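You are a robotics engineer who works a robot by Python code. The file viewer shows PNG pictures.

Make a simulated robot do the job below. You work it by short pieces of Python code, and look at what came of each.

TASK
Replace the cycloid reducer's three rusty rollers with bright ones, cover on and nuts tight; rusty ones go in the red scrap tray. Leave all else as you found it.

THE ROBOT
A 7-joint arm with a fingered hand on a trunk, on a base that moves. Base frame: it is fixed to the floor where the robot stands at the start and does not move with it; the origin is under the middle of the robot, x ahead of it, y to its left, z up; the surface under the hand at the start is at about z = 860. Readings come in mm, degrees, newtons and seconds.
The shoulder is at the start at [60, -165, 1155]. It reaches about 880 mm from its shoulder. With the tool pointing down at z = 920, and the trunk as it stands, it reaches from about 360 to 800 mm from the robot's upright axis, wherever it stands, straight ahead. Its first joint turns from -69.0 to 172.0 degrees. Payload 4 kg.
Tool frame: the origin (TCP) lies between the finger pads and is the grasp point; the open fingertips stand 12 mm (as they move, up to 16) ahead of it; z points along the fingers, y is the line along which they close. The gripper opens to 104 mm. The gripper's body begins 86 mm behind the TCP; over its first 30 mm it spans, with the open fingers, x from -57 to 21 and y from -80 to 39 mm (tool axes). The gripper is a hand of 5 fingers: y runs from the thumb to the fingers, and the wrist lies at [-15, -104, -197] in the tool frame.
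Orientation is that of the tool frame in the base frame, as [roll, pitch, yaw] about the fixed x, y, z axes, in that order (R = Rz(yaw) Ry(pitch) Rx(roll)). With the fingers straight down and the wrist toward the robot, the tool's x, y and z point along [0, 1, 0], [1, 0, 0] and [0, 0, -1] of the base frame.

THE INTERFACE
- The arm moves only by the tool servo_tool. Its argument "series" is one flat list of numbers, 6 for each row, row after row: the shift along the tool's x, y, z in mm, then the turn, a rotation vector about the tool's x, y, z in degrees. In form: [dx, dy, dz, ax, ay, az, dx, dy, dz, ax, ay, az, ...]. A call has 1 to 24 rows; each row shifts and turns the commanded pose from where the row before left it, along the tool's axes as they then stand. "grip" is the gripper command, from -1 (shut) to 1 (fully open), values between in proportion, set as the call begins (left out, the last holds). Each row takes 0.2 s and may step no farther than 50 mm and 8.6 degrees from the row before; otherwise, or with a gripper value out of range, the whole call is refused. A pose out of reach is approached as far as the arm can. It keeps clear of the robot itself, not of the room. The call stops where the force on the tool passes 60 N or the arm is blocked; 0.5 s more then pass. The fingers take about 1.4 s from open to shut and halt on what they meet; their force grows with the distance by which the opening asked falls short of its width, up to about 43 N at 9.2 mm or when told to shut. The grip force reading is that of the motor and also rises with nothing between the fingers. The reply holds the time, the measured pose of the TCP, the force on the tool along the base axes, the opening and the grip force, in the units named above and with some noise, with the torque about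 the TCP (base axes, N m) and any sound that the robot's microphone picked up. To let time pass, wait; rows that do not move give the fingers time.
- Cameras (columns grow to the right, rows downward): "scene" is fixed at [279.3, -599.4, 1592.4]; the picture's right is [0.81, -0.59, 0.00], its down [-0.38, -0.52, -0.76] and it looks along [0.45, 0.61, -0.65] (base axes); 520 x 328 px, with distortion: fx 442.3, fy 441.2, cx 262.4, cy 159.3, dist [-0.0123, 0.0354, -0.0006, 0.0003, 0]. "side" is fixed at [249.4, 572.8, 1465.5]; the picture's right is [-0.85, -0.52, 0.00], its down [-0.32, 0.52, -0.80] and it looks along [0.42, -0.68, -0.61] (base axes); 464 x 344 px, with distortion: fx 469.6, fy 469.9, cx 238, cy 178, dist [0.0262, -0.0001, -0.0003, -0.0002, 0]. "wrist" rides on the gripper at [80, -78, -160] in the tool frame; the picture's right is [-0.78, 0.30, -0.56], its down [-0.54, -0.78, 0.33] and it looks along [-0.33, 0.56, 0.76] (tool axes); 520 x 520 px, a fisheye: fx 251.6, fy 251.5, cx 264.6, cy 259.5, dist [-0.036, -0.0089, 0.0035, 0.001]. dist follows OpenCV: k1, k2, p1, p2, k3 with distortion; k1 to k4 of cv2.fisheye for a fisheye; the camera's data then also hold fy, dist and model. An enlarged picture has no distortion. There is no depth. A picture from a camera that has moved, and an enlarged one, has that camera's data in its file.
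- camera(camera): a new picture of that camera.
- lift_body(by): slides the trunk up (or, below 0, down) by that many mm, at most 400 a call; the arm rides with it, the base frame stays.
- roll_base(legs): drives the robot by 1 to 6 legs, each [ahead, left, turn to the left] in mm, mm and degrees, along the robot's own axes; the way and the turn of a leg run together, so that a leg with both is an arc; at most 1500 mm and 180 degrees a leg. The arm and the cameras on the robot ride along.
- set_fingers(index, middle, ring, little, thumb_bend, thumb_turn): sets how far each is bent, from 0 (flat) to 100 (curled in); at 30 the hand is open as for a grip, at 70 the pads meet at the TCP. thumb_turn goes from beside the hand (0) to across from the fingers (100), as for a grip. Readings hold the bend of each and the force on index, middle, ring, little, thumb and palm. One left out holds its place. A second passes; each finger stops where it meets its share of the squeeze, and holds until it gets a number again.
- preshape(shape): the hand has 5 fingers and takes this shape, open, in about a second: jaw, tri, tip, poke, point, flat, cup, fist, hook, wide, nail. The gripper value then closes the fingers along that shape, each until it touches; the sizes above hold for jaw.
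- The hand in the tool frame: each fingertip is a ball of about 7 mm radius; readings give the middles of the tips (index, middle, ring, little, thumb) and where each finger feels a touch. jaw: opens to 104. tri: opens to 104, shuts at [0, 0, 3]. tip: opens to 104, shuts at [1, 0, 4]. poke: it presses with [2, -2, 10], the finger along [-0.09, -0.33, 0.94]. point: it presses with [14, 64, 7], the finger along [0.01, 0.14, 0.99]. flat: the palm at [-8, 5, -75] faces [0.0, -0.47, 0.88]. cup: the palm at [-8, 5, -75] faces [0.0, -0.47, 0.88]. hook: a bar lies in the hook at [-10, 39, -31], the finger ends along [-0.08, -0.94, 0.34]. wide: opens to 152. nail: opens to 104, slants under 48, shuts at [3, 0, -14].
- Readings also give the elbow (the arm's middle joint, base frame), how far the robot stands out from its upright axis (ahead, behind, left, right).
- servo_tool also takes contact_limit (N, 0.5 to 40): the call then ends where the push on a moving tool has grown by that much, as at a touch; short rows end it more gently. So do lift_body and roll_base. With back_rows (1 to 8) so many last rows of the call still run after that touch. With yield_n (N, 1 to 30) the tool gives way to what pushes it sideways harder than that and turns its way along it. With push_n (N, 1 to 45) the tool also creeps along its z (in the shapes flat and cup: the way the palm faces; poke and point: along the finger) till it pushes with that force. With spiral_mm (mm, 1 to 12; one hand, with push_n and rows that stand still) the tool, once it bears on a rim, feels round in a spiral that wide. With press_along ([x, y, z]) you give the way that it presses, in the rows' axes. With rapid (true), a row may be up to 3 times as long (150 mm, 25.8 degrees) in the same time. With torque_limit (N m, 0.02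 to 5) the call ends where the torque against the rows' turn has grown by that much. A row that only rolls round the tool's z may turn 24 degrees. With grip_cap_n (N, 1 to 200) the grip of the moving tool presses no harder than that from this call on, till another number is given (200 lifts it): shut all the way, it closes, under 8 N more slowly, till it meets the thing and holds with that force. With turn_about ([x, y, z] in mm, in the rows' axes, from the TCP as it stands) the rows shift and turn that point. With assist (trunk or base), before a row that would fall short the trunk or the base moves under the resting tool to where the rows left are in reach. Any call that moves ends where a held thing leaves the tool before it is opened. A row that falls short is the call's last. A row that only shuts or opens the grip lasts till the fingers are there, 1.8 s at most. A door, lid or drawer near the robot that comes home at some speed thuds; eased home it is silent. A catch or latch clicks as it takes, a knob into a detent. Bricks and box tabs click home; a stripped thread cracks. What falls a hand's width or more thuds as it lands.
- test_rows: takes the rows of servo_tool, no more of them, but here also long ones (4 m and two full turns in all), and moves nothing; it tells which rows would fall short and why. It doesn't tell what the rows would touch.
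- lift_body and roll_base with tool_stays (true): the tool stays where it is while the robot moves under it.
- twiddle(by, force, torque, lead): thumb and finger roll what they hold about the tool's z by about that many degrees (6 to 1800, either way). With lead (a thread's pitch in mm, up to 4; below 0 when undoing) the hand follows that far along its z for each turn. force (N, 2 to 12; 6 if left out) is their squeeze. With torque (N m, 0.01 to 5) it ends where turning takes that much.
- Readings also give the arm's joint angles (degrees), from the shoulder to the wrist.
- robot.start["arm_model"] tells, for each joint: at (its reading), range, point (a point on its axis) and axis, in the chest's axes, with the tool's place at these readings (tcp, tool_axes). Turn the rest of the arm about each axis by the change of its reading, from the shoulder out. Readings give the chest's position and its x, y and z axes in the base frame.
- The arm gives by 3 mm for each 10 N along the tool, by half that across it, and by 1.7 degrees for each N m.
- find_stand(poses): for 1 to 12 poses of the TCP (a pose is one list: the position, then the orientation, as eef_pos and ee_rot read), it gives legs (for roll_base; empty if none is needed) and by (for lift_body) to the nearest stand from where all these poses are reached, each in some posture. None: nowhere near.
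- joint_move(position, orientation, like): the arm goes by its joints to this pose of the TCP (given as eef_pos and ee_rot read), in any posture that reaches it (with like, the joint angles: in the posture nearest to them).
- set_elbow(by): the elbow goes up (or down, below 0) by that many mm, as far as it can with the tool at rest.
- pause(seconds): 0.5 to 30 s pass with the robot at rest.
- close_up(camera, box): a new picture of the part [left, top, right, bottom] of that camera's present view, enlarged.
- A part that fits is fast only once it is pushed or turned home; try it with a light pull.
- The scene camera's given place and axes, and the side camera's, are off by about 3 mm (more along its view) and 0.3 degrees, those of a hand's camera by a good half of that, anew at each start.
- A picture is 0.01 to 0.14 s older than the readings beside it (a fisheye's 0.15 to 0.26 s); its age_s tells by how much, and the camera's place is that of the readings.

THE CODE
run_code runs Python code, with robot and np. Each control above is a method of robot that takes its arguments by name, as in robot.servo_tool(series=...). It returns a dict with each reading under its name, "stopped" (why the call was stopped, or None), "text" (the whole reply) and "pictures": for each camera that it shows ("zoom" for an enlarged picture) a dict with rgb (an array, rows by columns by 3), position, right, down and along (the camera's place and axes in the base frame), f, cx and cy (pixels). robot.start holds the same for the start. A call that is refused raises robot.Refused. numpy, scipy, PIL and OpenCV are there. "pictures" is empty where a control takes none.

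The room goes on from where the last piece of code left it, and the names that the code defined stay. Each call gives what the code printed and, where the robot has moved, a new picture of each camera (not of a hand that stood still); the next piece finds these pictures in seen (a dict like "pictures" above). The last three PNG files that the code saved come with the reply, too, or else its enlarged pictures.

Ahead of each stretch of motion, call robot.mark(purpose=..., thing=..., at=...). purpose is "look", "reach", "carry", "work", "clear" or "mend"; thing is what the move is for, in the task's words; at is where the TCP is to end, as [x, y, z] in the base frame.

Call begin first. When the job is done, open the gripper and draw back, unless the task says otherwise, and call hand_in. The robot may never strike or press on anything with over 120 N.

Request:
begin()

```text
The code runs in /workdir/runs/start0.
time: 0.0
eef_pos: [432.3, 131.5, 1110.6]
ee_rot: [-179.9, -0.1, 90.0]
contact_force: [0.5, 0.2, 0.2]
ft_torque: [0.03, 0.02, 0.03]
finger_gap: 103.4
grasp_force: 0.0
shape: jaw
bend: [30.0, 30.0, 30.0, 30.0, 30.0, 97.0]
finger forces: [0.1, 0.0, 0.0, 0.0, 0.0, 0.0]
fingertips: [[6.1, 58.4, 2.9], [-10.9, 58.7, 3.8], [-28.0, 58.8, 0.4], [-42.5, 57.6, -18.5], [0.0, -58.7, 2.0]]
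joint angles: [114.5, 9.4, -84.9, 109.0, -100.8, 96.8, -81.6]
elbow: [365.1, -201.8, 1296.2]
trunk travel left (down, up): [-650.0, 260.0]
robot x, y, heading: [-0.8, -1.0, 0.2]
stands out: [509.0, 240.0, 240.0, 261.0]
chest position: [3.1, -0.0, 1154.5]
chest axes: [[1.0, 0.0, -0.0025], [0.0, 1.0, 0.0008], [0.0025, -0.0008, 1.0]]
at 0 s; pictures: scene, wrist, side
```

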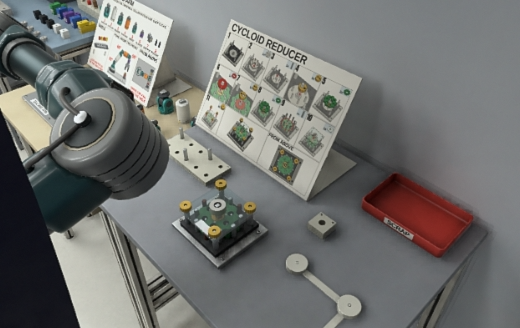

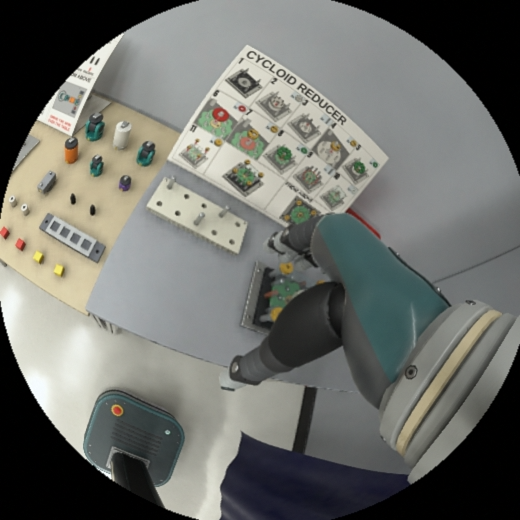

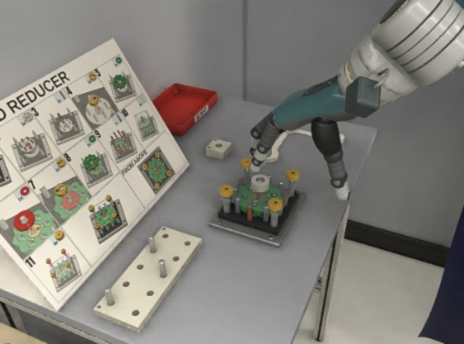

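```python
from PIL import Image
import cv2, json
def cu(cam, box, name=None):
    r = robot.close_up(camera=cam, box=box)
    p = r['pictures']['zoom']
    if name: Image.fromarray(p['rgb']).save(name)
    return p
print(robot.start.keys())
z1=cu('scene',[190,10,370,200],'a.png')
z2=cu('scene',[165,170,275,275],'b.png')
z3=cu('side',[200,150,310,250],'c.png')
print({k:(v if k!='rgb' else v.shape) for k,v in z1.items()})
print(robot.start['arm_model'])
```

```text
dict_keys(['stopped', 'text', 'time', 'eef_pos', 'ee_rot', 'contact_force', 'ft_torque', 'finger_gap', 'grasp_force', 'shape', 'bend', 'finger forces', 'fingertips', 'joint angles', 'elbow', 'trunk travel left (down, up)', 'robot x, y, heading', 'stands out', 'chest position', 'chest axes', 'pictures', 'arm_model'])
{'position': array([ 279.3, -599.4, 1592.4]), 'right': array([ 0.805 , -0.5933,  0.    ]), 'down': array([-0.3843, -0.5214, -0.7619]), 'along': array([ 0.452 ,  0.6133, -0.6477]), 'f': 759.9, 'cx': 229.6, 'cy': 257.2, 'age_s': 0.079, 'rgb': (327, 520, 3)}
{'at': [114.52, 9.44, -84.89, 109.0, -100.81, 96.79, -81.65], 'range': [[-66.0, 170.0], [-23.0, 147.0], [-147.0, 147.0], [2.0, 144.0], [-164.0, 164.0], [-115.0, 115.0], [-172.0, 172.0]], 'point': [[57.1, -94.0, 0.1], [57.1, -164.0, 0.2], [148.5, -180.7, 42.2], [364.1, -200.0, 143.2], [362.7, -96.1, 152.5], [322.1, 117.6, 153.9], [355.4, 117.6, 110.1]], 'axis': [[0.0, -1.0, 0.0008], [0.4173, -0.0008, -0.9088], [0.8965, -0.1637, 0.4118], [-0.4289, -0.087, 0.8991], [-0.1865, 0.9824, 0.0062], [-0.7878, -0.1458, -0.5985], [0.605, -0.0006, -0.7962]], 'slides': [False, False, False, False, False, False, False], 'tcp': [427.4, 132.5, -43.0], 'tool_axes': [[-0.0001, 1.0, -0.0008], [1.0, 0.0001, 0.004], [0.004, -0.0008, -1.0]]}
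at 0 s; pictures: a.png, b.png, c.png
```

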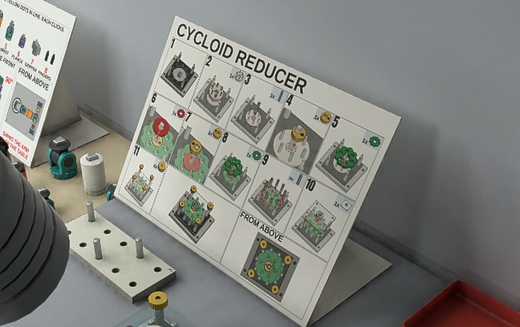

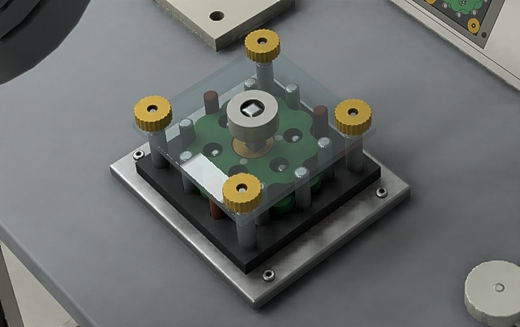

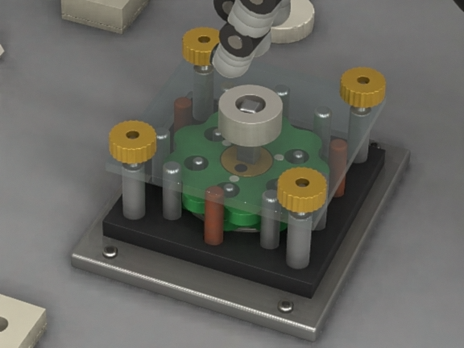

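```python
def cu2(cam, box, name, s=2):
    p=cu(cam,box)
    im=Image.fromarray(p['rgb']); im=im.resize((int(im.width*s),int(im.height*s)),Image.LANCZOS); im.save(name)
    return p
z1=cu2('scene',[215,35,315,110],'a.png')
z2=cu2('scene',[265,60,355,135],'b.png')
z3=cu2('scene',[195,90,320,195],'c.png')
```

```text
at 0 s; pictures: a.png, b.png, c.png
```

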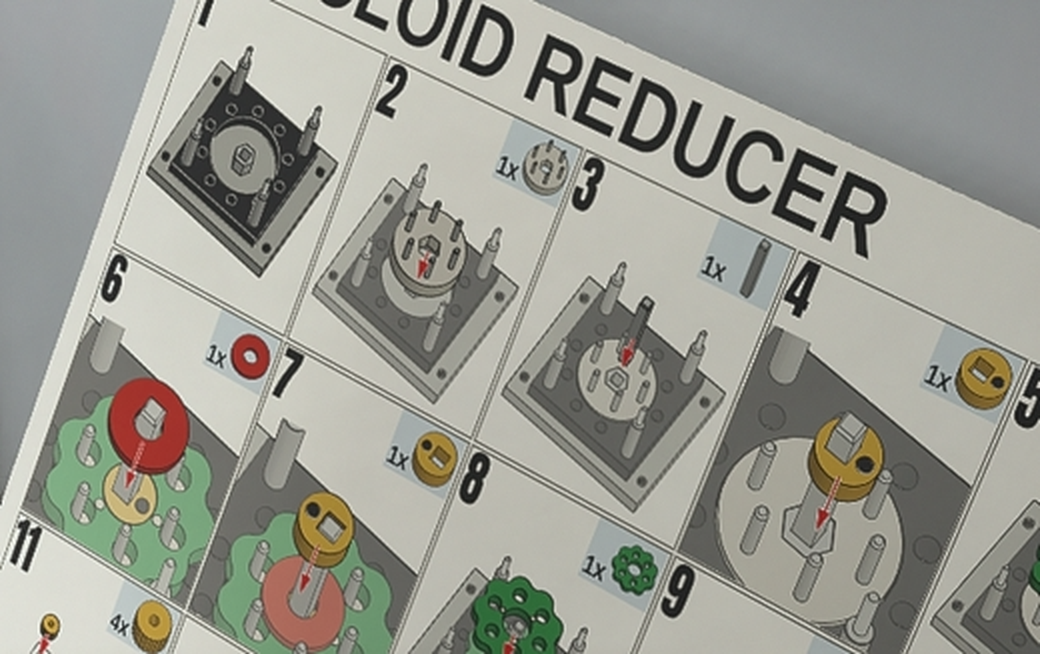

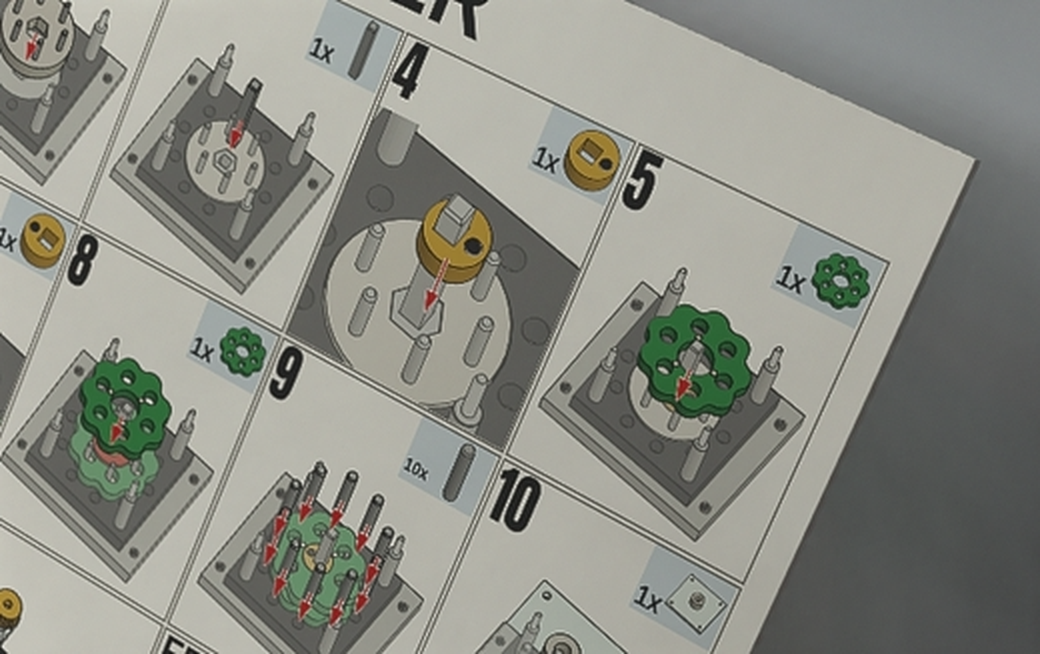

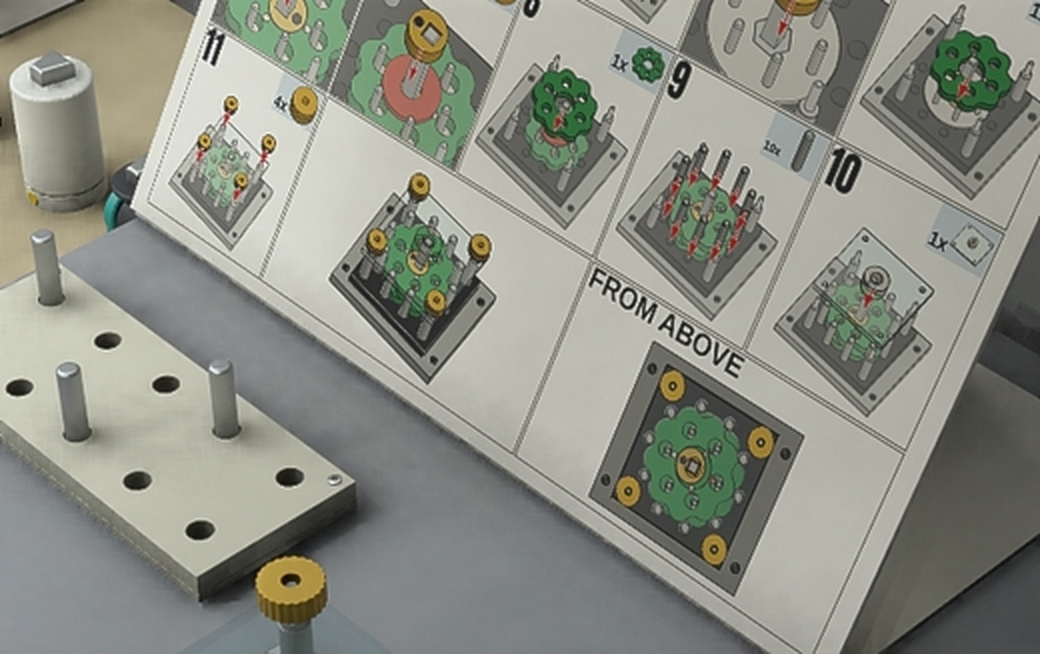

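```python
z1=cu2('side',[0,130,110,300],'a.png')
z2=cu2('side',[65,60,190,240],'b.png')
z3=cu2('side',[85,215,215,340],'c.png')
```

```text
at 0 s; pictures: a.png, b.png, c.png
```

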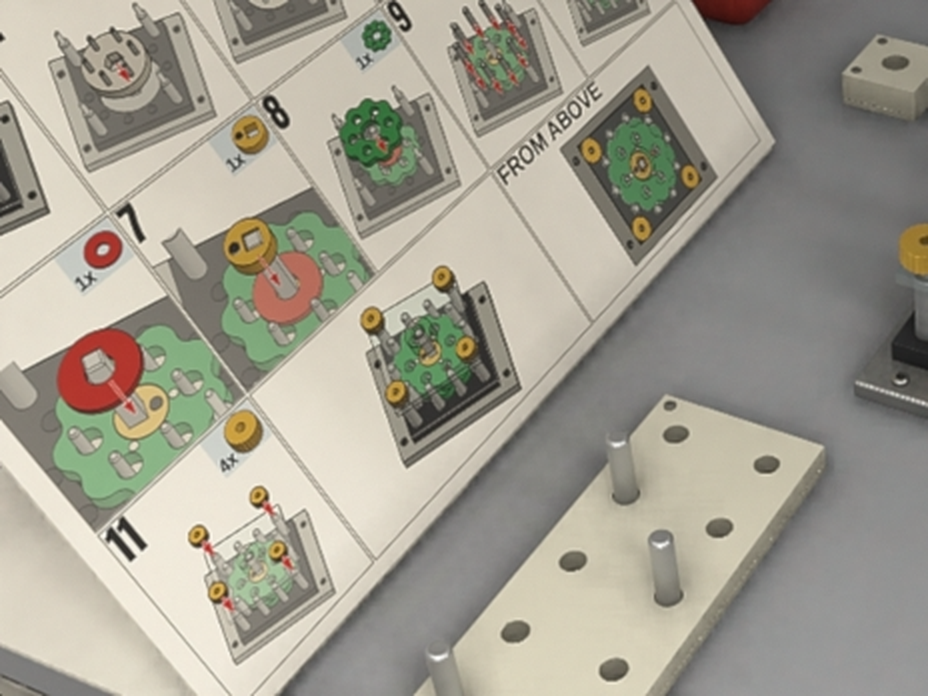

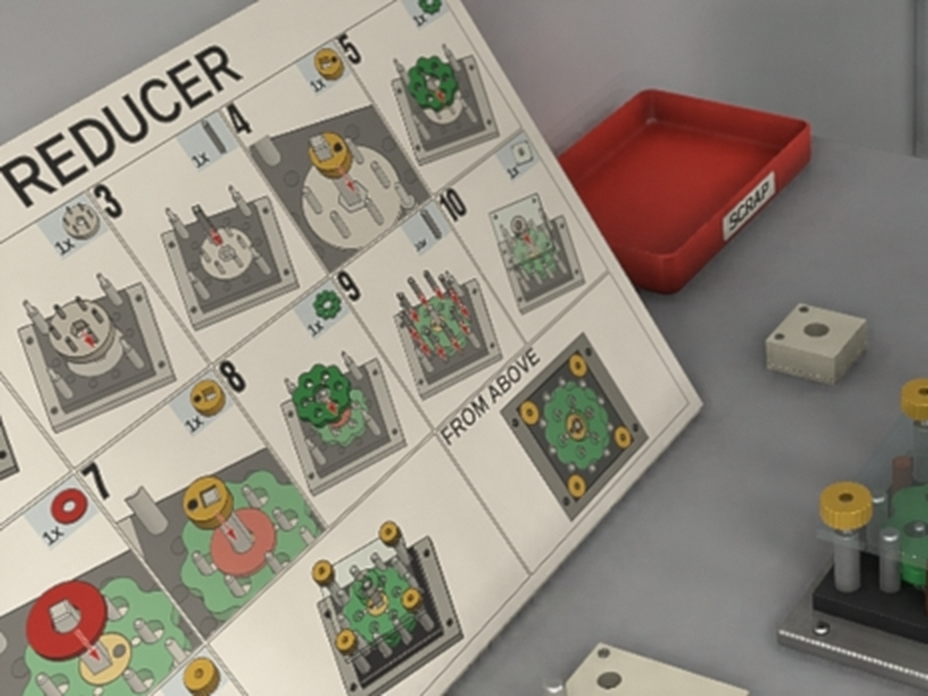

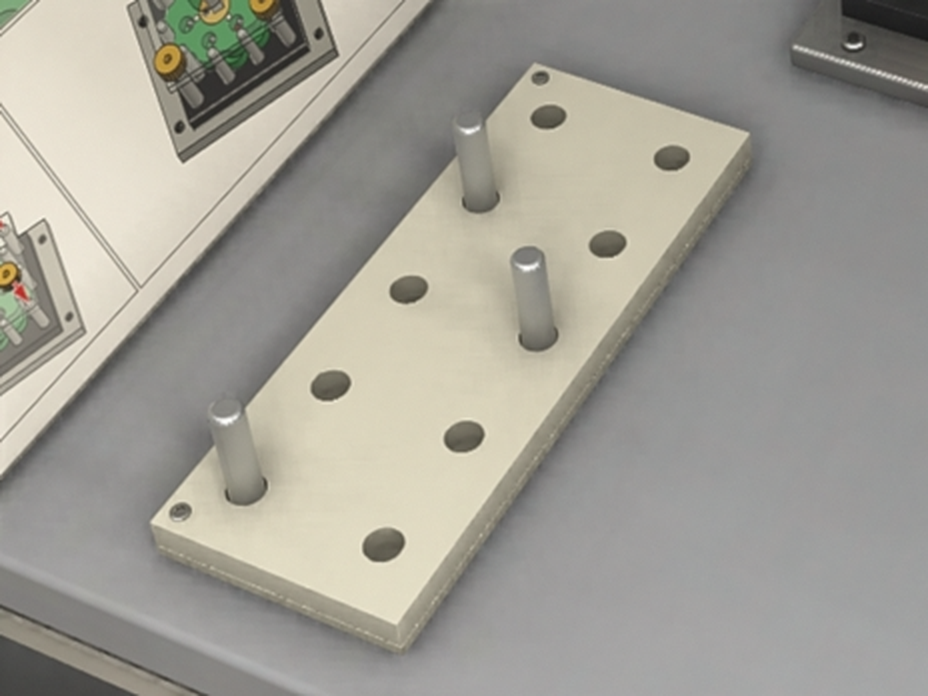

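```python
z1=cu2('scene',[270,195,400,328],'a.png')
z2=cu2('scene',[345,160,495,270],'b.png')
z3=cu2('side',[240,100,380,200],'c.png')
```

```text
at 0 s; pictures: a.png, b.png, c.png
```

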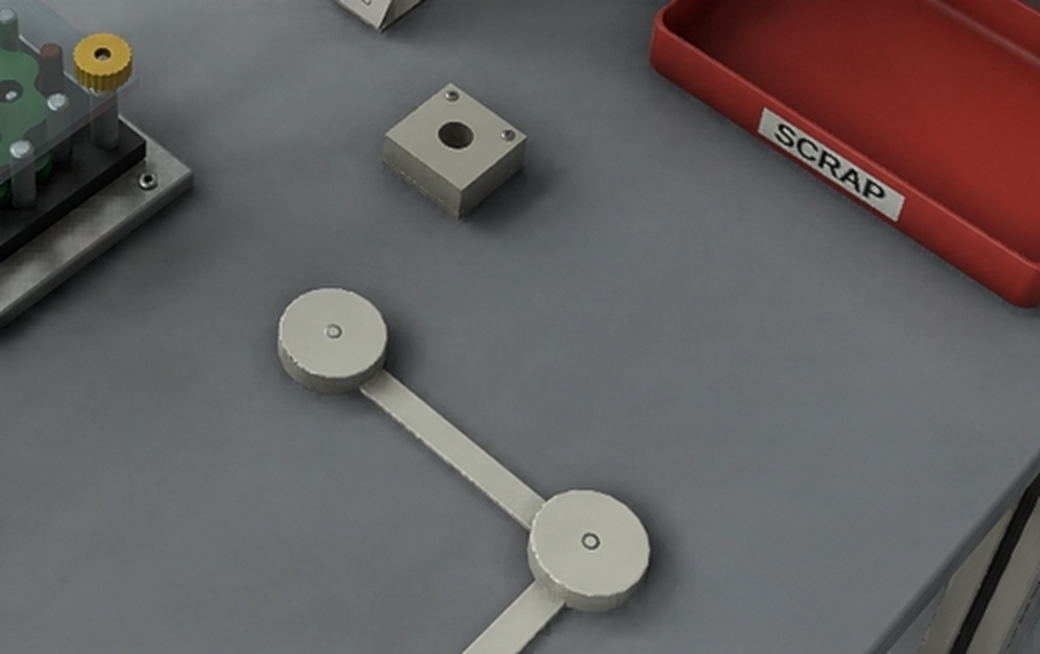

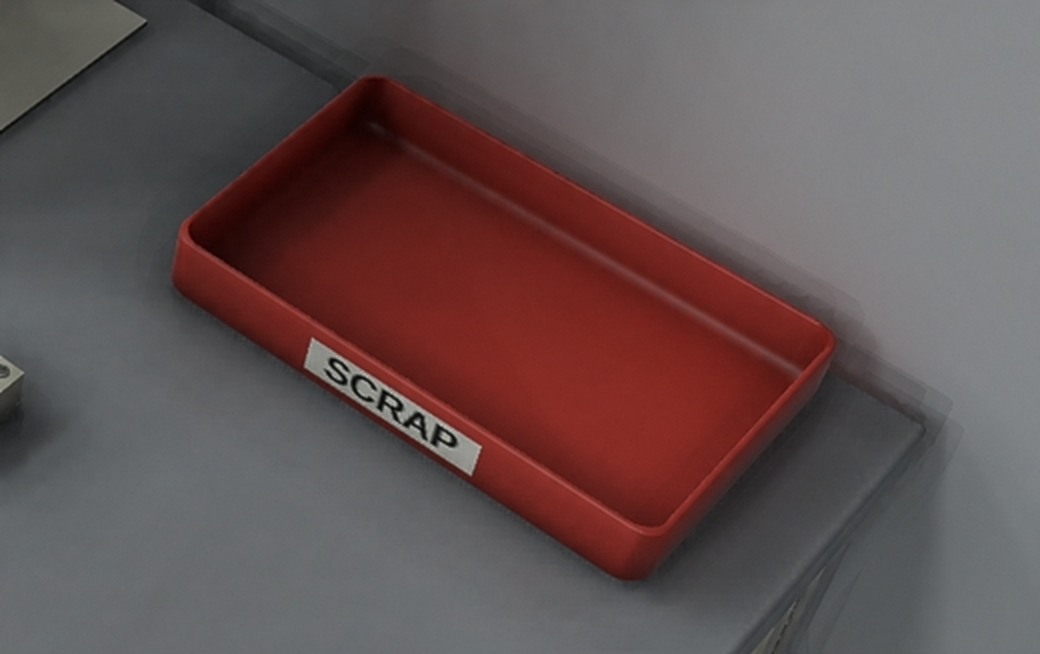

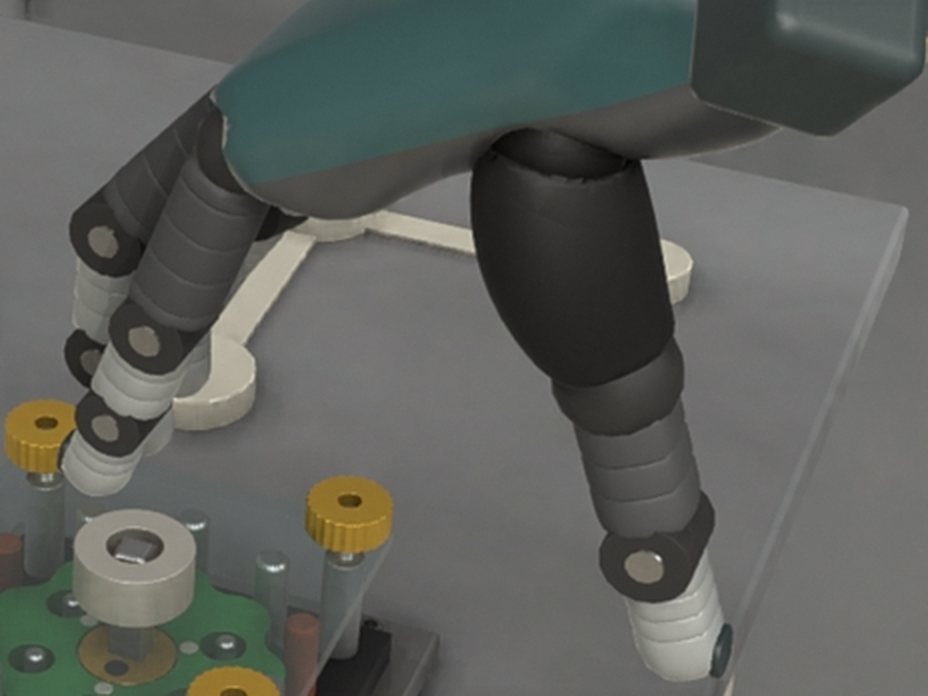

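```python
def cuavg(cam, box, n=4):
    ps=[cu(cam,box) for i in range(n)]
    p=dict(ps[0]); p['rgb']=np.mean([q['rgb'].astype(float) for q in ps],axis=0).round().astype(np.uint8)
    return p
def save(p,name,s=2,grid=False):
    im=Image.fromarray(p['rgb']); im=im.resize((int(im.width*s),int(im.height*s)),Image.LANCZOS); im.save(name)
def ray(p,u,v):
    d=np.array(p['along'])+np.array(p['right'])*(u-p['cx'])/p['f']+np.array(p['down'])*(v-p['cy'])/p['f']
    return np.array(p['position'],float), d/np.linalg.norm(d)
def proj(p,X):
    X=np.array(X,float)-p['position']
    z=X@p['along']
    return np.stack([p['cx']+p['f']*(X@p['right'])/z, p['cy']+p['f']*(X@p['down'])/z],-1)
def tri(rays):
    A=np.zeros((3,3));b=np.zeros(3)
    for o,d in rays:
        M=np.eye(3)-np.outer(d,d);A+=M;b+=M@o
    X=np.linalg.solve(A,b)
    return X,[np.linalg.norm(np.cross(X-o,d)) for o,d in rays]
def onz(p,u,v,z):
    o,d=ray(p,u,v); return o+d*(z-o[2])/d[2]
S0=cuavg('scene',[168,176,272,272]); D0=cuavg('side',[205,152,305,250])
print(S0['rgb'].shape,S0['f'],D0['rgb'].shape,D0['f'])
S1=cuavg('scene',[175,177,262,240]); D1=cuavg('side',[215,155,303,225])
print(S1['rgb'].shape,S1['f'],D1['rgb'].shape,D1['f'])
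save(S1,'a.png',3);save(D1,'b.png',3)
W0=cuavg('wrist',[230,240,330,340]); save(W0,'c.png',2)
print({k:(v if k!='rgb' else v.shape) for k,v in W0.items()})
```

```text
(327, 520, 3) 1501.5 (348, 464, 3) 1668.7
(327, 520, 3) 2289.9 (348, 464, 3) 2336.2
{'position': array([ 355.8,  209.1, 1269.4]), 'right': array([ 0.2941, -0.7778,  0.5555]), 'down': array([-0.7774, -0.5328, -0.3344]), 'along': array([ 0.556 , -0.3335, -0.7614]), 'f': 1232.6, 'cx': 177.4, 'cy': 98.0, 'age_s': 0.161, 'rgb': (520, 520, 3)}
at 0 s; pictures: a.png, b.png, c.png
```

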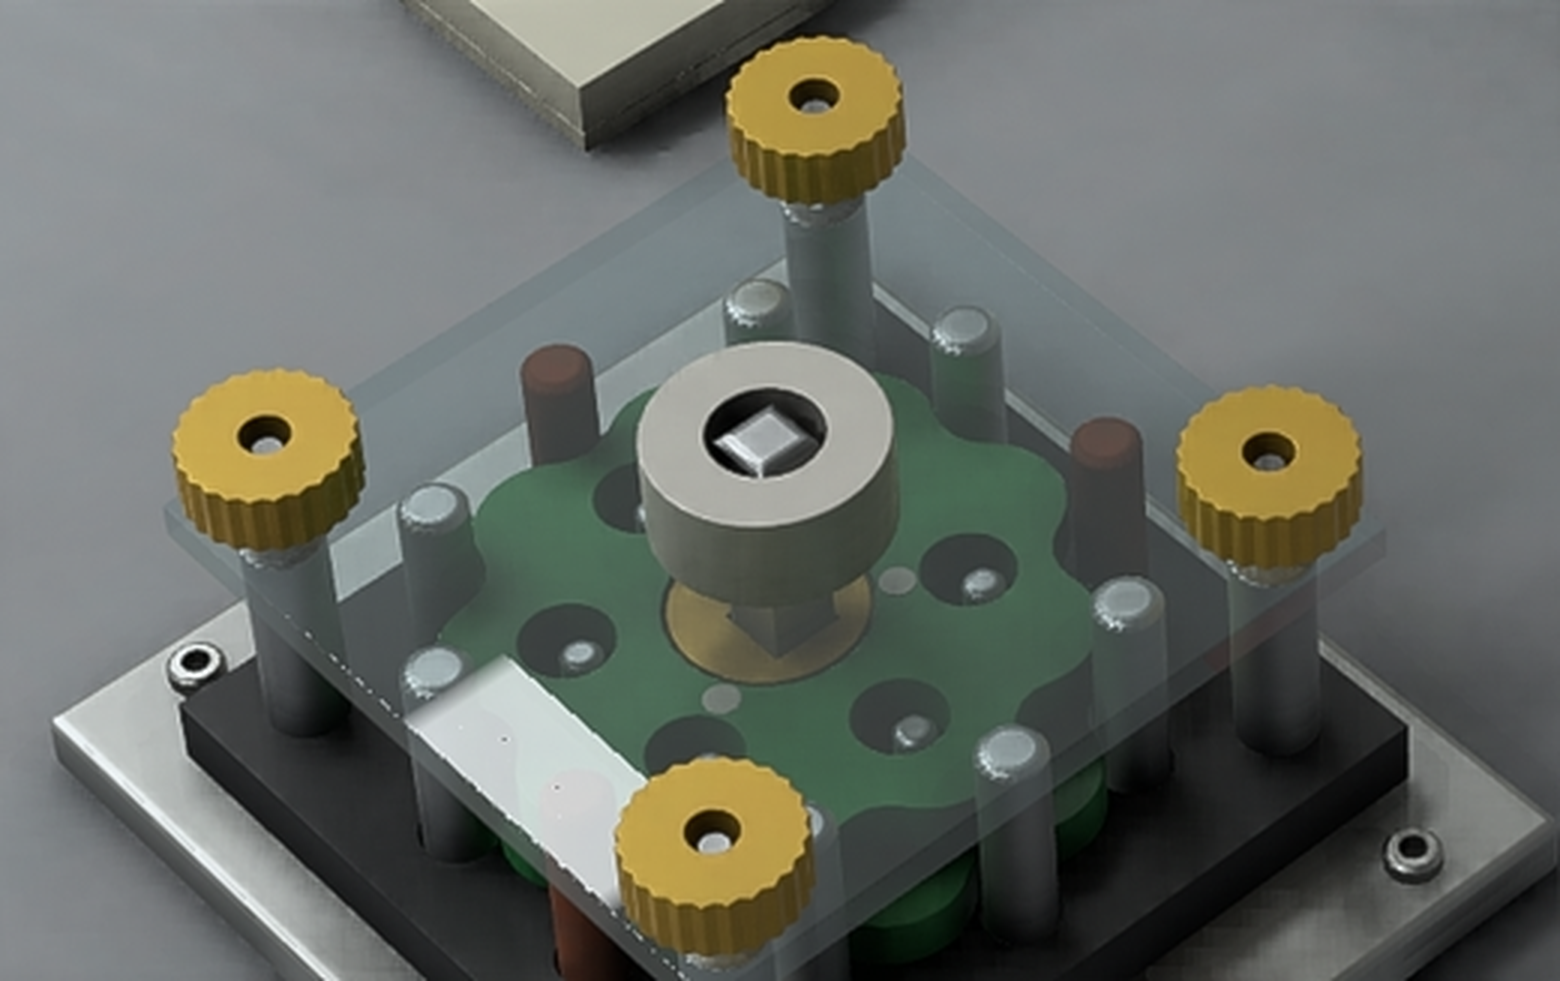

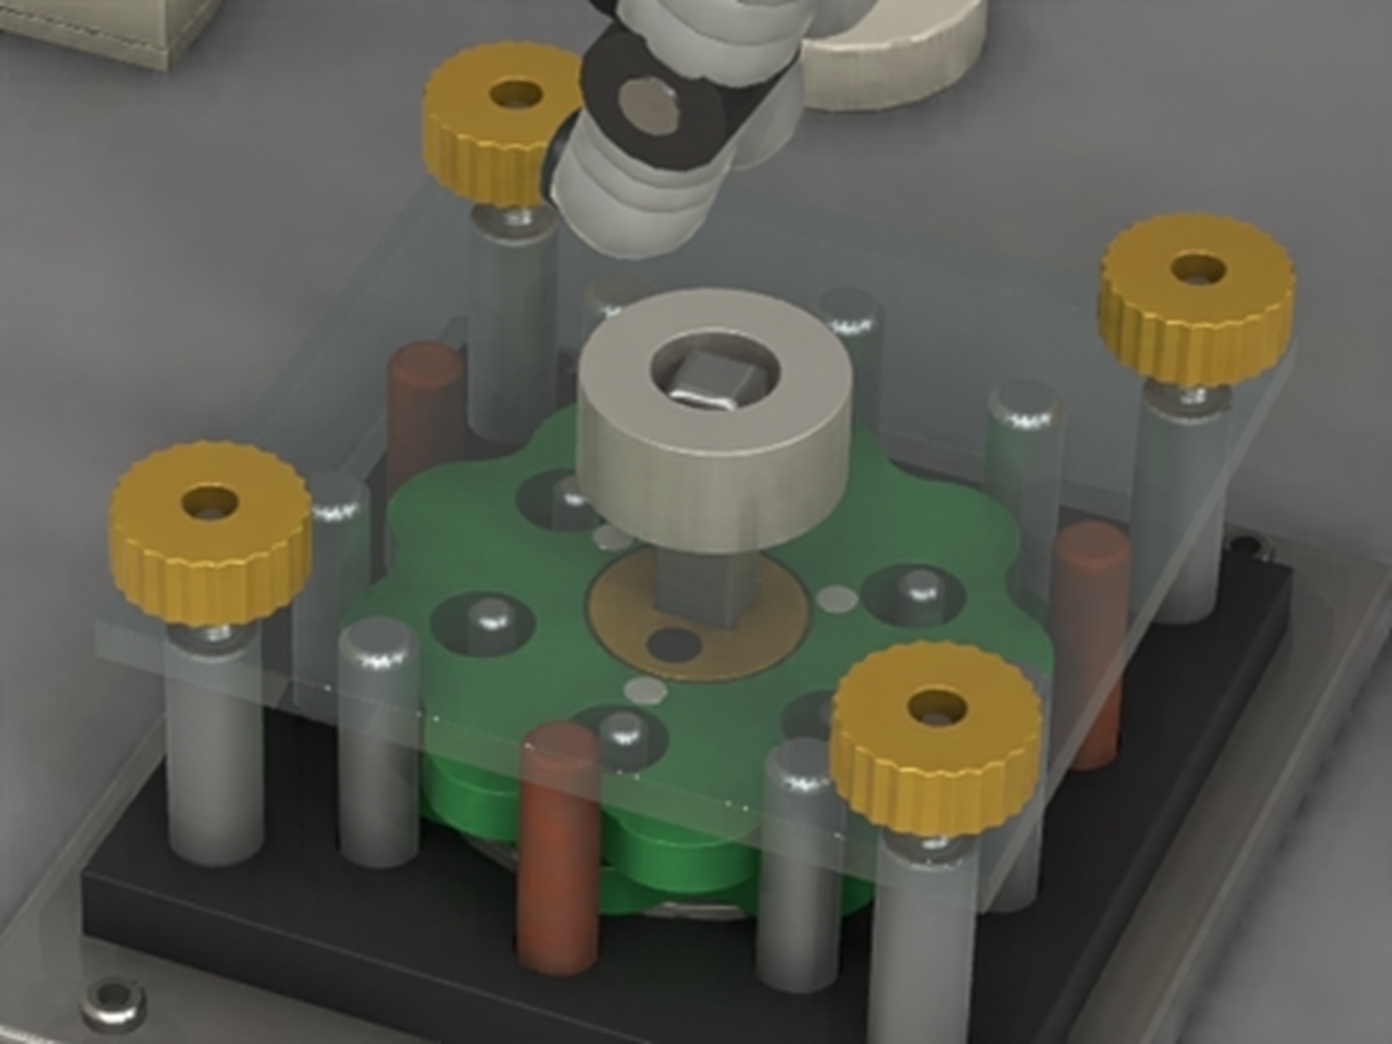

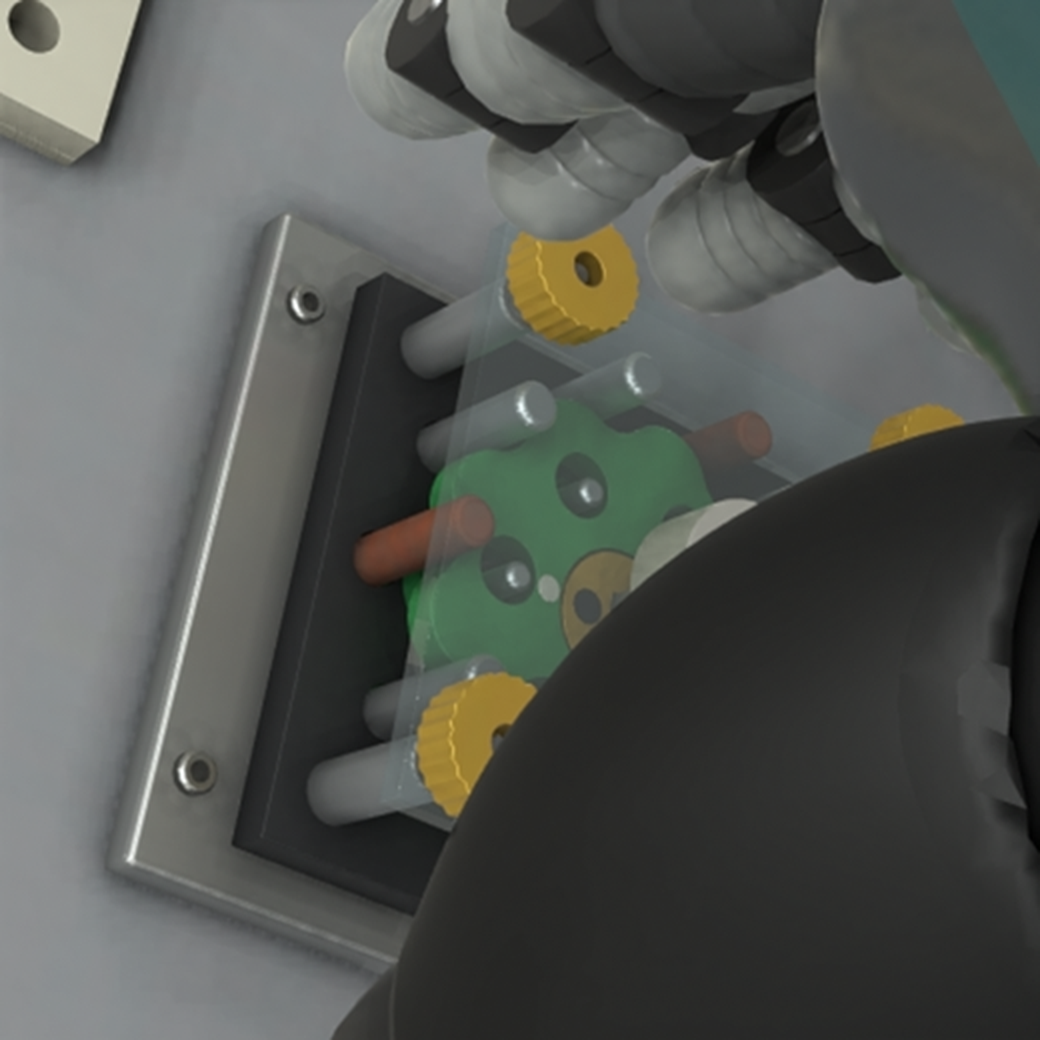

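```python
def R_(p,u,v,s): return ray(p,(u+0.5)/s-0.5,(v+0.5)/s-0.5)
np.set_printoptions(precision=2,suppress=True,linewidth=160)
pts={'nPP':((814,95),(210,502),(589,268)),'nPM':((1268,451),(516,94),None),'nMM':((712,831),(1198,268),None),'nMP':((265,433),(937,707),None),'hub':((765,432),(715,370),None),
'rustA':((556,364),(560,742),(472,520)),'rustB':((1106,438),(424,360),(752,433)),'rustC':((574,790),(1092,541),None),
'bPP1':((757,298),(379,638),(537,405)),'bPP2':((964,326),(331,490),(642,375)),'bMP':((432,503),(804,759),None),'b5':((1012,748),(850,307),None),'b6':((1127,597),(619,294),None)}
for k,(a,b,c) in pts.items():
    X,e=tri([R_(S1,*a,3),R_(D1,*b,3)])
    s=f'{k} {X} {np.array(e)}'
    if c:
        X2,e2=tri([R_(S1,*a,3),R_(D1,*b,3),R_(W0,*c,2)]); s+=f' w:{X2} {np.array(e2)}'
    print(s)
save(S0,'a.png',3);save(D0,'b.png',3)
```

```text
nPP [618.21  14.43 932.45] [1.32 1.32] w:[617.94  13.21 933.27] [1.29 2.05 1.61]
nPM [630.01 -78.87 932.63] [1.14 1.14]
nMM [536.54 -91.05 932.81] [1.33 1.33]
nMP [524.72   2.4  932.59] [1.59 1.59]
hub [577.38 -38.32 934.59] [1.33 1.33]
rustA [571.43   9.5  911.4 ] [1.48 1.48] w:[570.97   8.46 911.91] [1.77 1.72 1.41]
rustB [624.86 -47.05 911.4 ] [1.23 1.23] w:[624.36 -48.06 912.06] [1.44 1.67 1.43]
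rustC [533.81 -58.48 911.85] [1.52 1.52]
bPP1 [600.58   4.02 911.29] [1.47 1.47] w:[600.18   2.8  912.  ] [1.62 2.   1.6 ]
bPP2 [620.92 -17.69 911.39] [1.31 1.31] w:[620.53 -18.68 912.  ] [1.46 1.71 1.35]
bMP [544.59  -3.13 911.45] [1.46 1.46]
b5 [583.38 -86.02 911.59] [1.58 1.58]
b6 [610.61 -72.84 911.34] [1.39 1.39]
at 0 s; pictures: a.png, b.png
```

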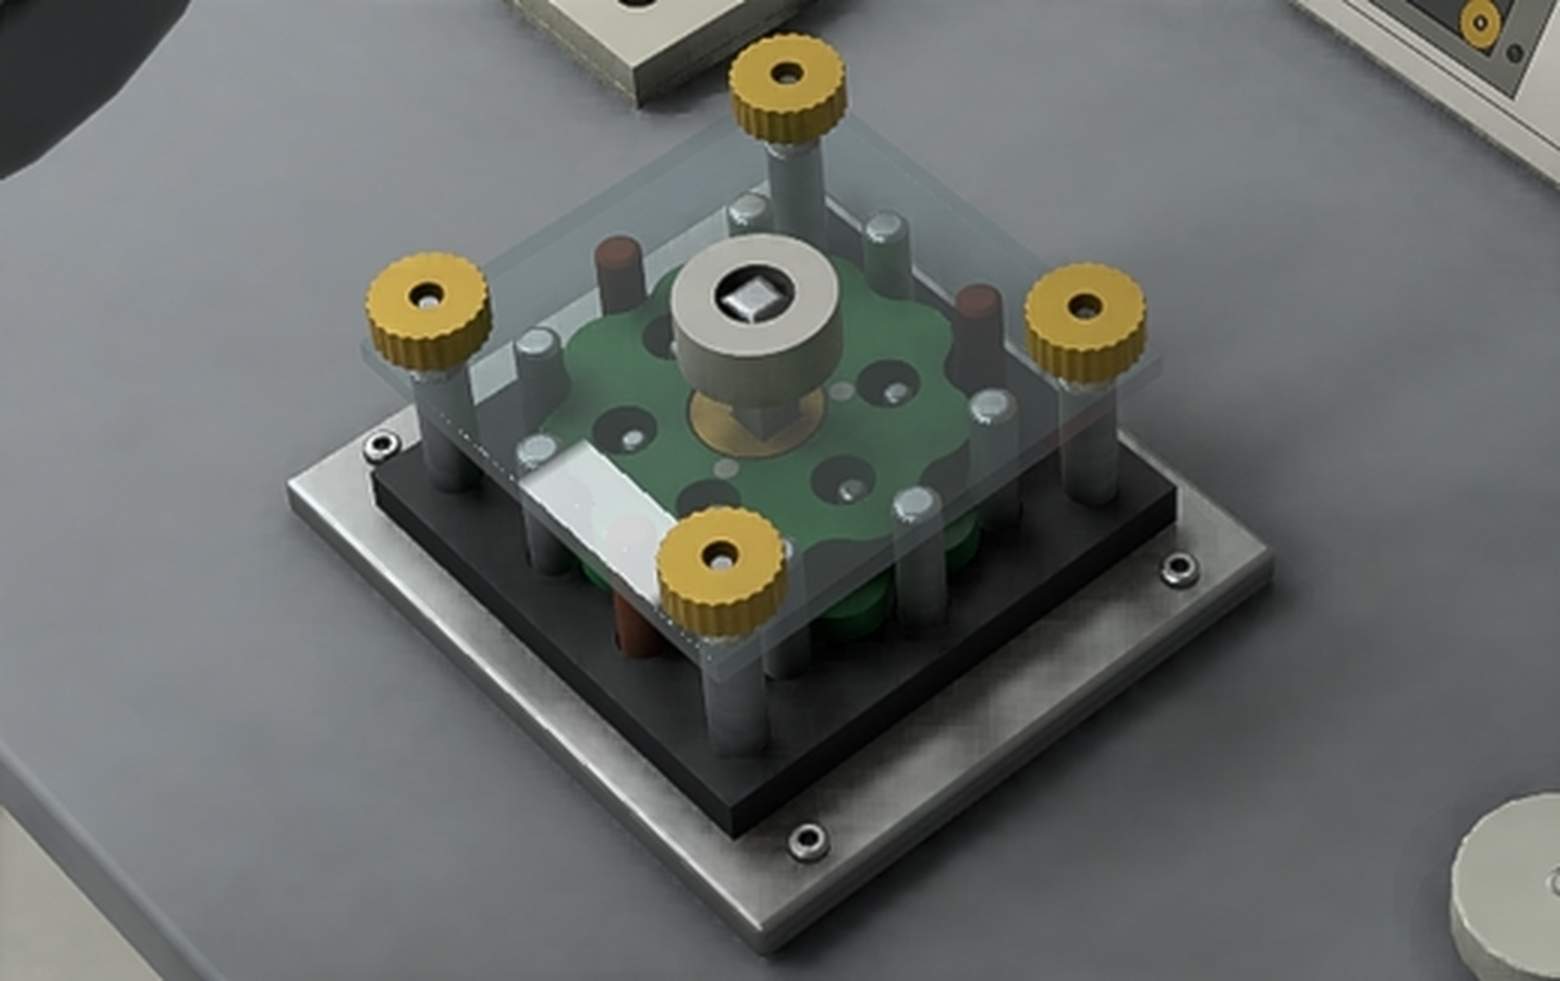

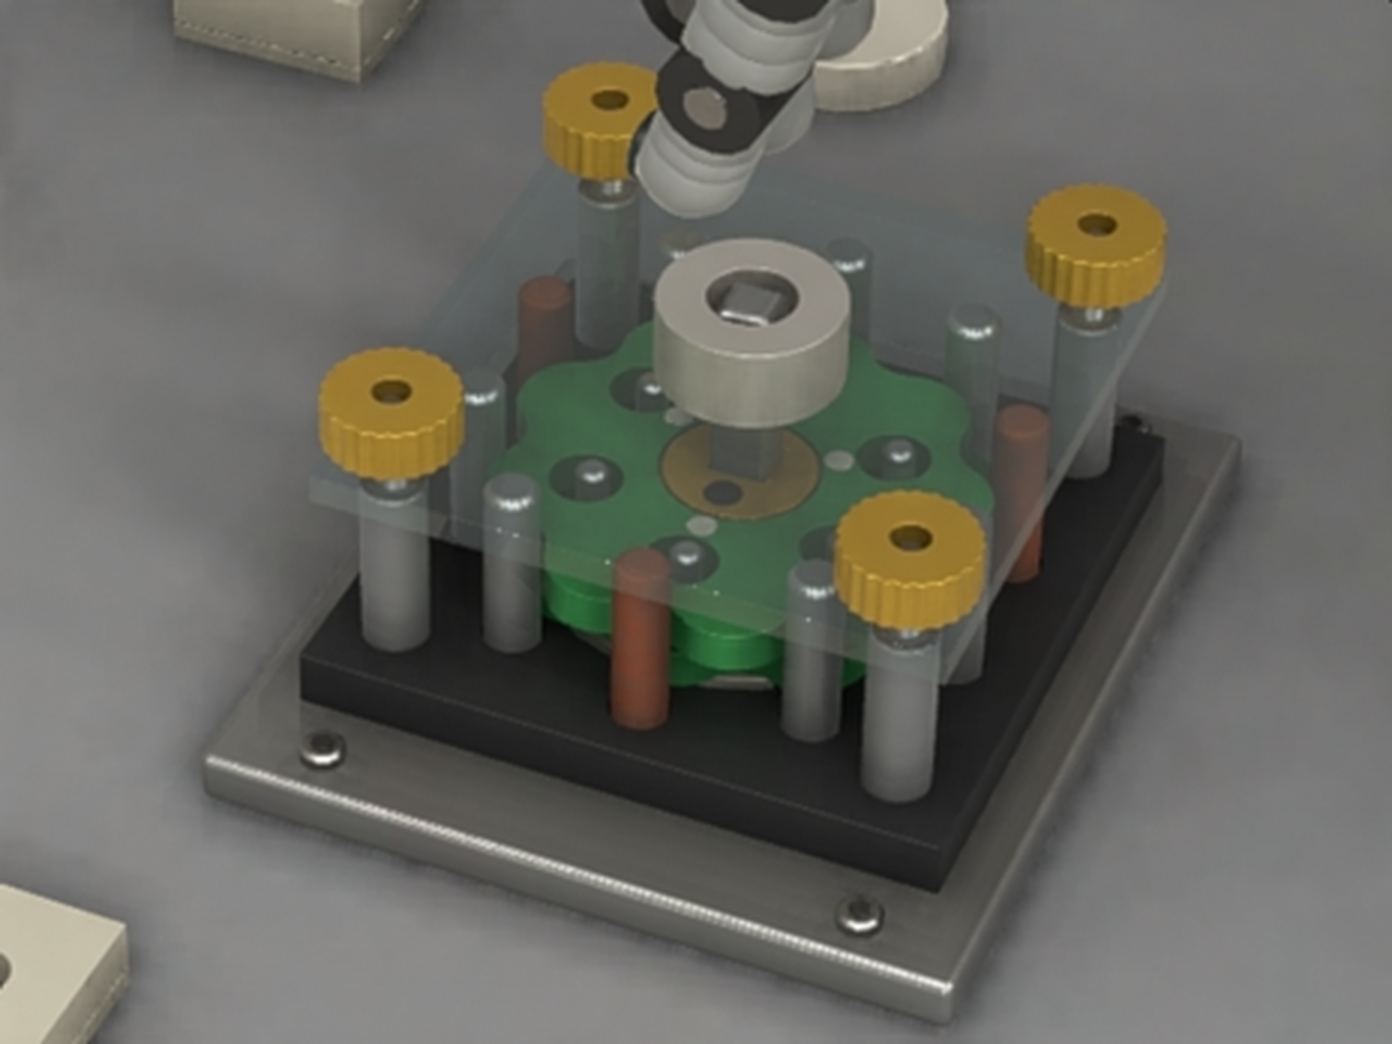

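```python
pts={'blackPP_top':(None,(301,655)),'blackMP_top':((374,472),(940,846)),'blackMP_bot':((376,503),(938,890)),'blackMM_top':((733,797),(1165,437)),
'steelMP_top':((289,484),(950,988)),'steelMP_bot':((290,508),(948,1022)),'steelMM_top':((764,925),(1240,438)),
'screwMP':((381,443),(860,910)),'screwMM':((808,838),(1133,423)),
'coverMP_top':((361,340),(945,660)),'coverMP_bot':((363,358),(943,684)),'coverMM':((719,655),(1166,285))}
for k,(a,b) in pts.items():
    if a is None: continue
    X,e=tri([R_(S0,*a,3),R_(D0,*b,3)]); print(k,X,np.array(e))
S2=cuavg('scene',[160,125,240,190]); D2=cuavg('side',[90,220,210,338])
save(S2,'a.png',3);save(D2,'b.png',3)
W1=cuavg('wrist',[135,160,265,270]); save(W1,'c.png',2)
```

```text
blackMP_top [510.84  13.07 878.54] [1.82 1.82]
blackMP_bot [510.33  13.53 868.82] [1.72 1.72]
blackMM_top [ 525.98 -104.27  879.97] [2.38 2.38]
steelMP_top [498.72  31.07 866.65] [1.7 1.7]
steelMP_bot [498.24  31.51 859.11] [1.5 1.5]
steelMM_top [ 519.18 -125.28  867.87] [2.17 2.17]
screwMP [518.59  26.27 870.59] [1.79 1.79]
screwMM [ 536.4  -114.99  871.03] [1.71 1.71]
coverMP_top [512.76  11.87 918.55] [1.73 1.73]
coverMP_bot [512.65  11.98 913.31] [1.61 1.61]
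coverMM [ 527.74 -100.65  917.51] [2.88 2.88]
at 0 s; pictures: a.png, b.png, c.png
```

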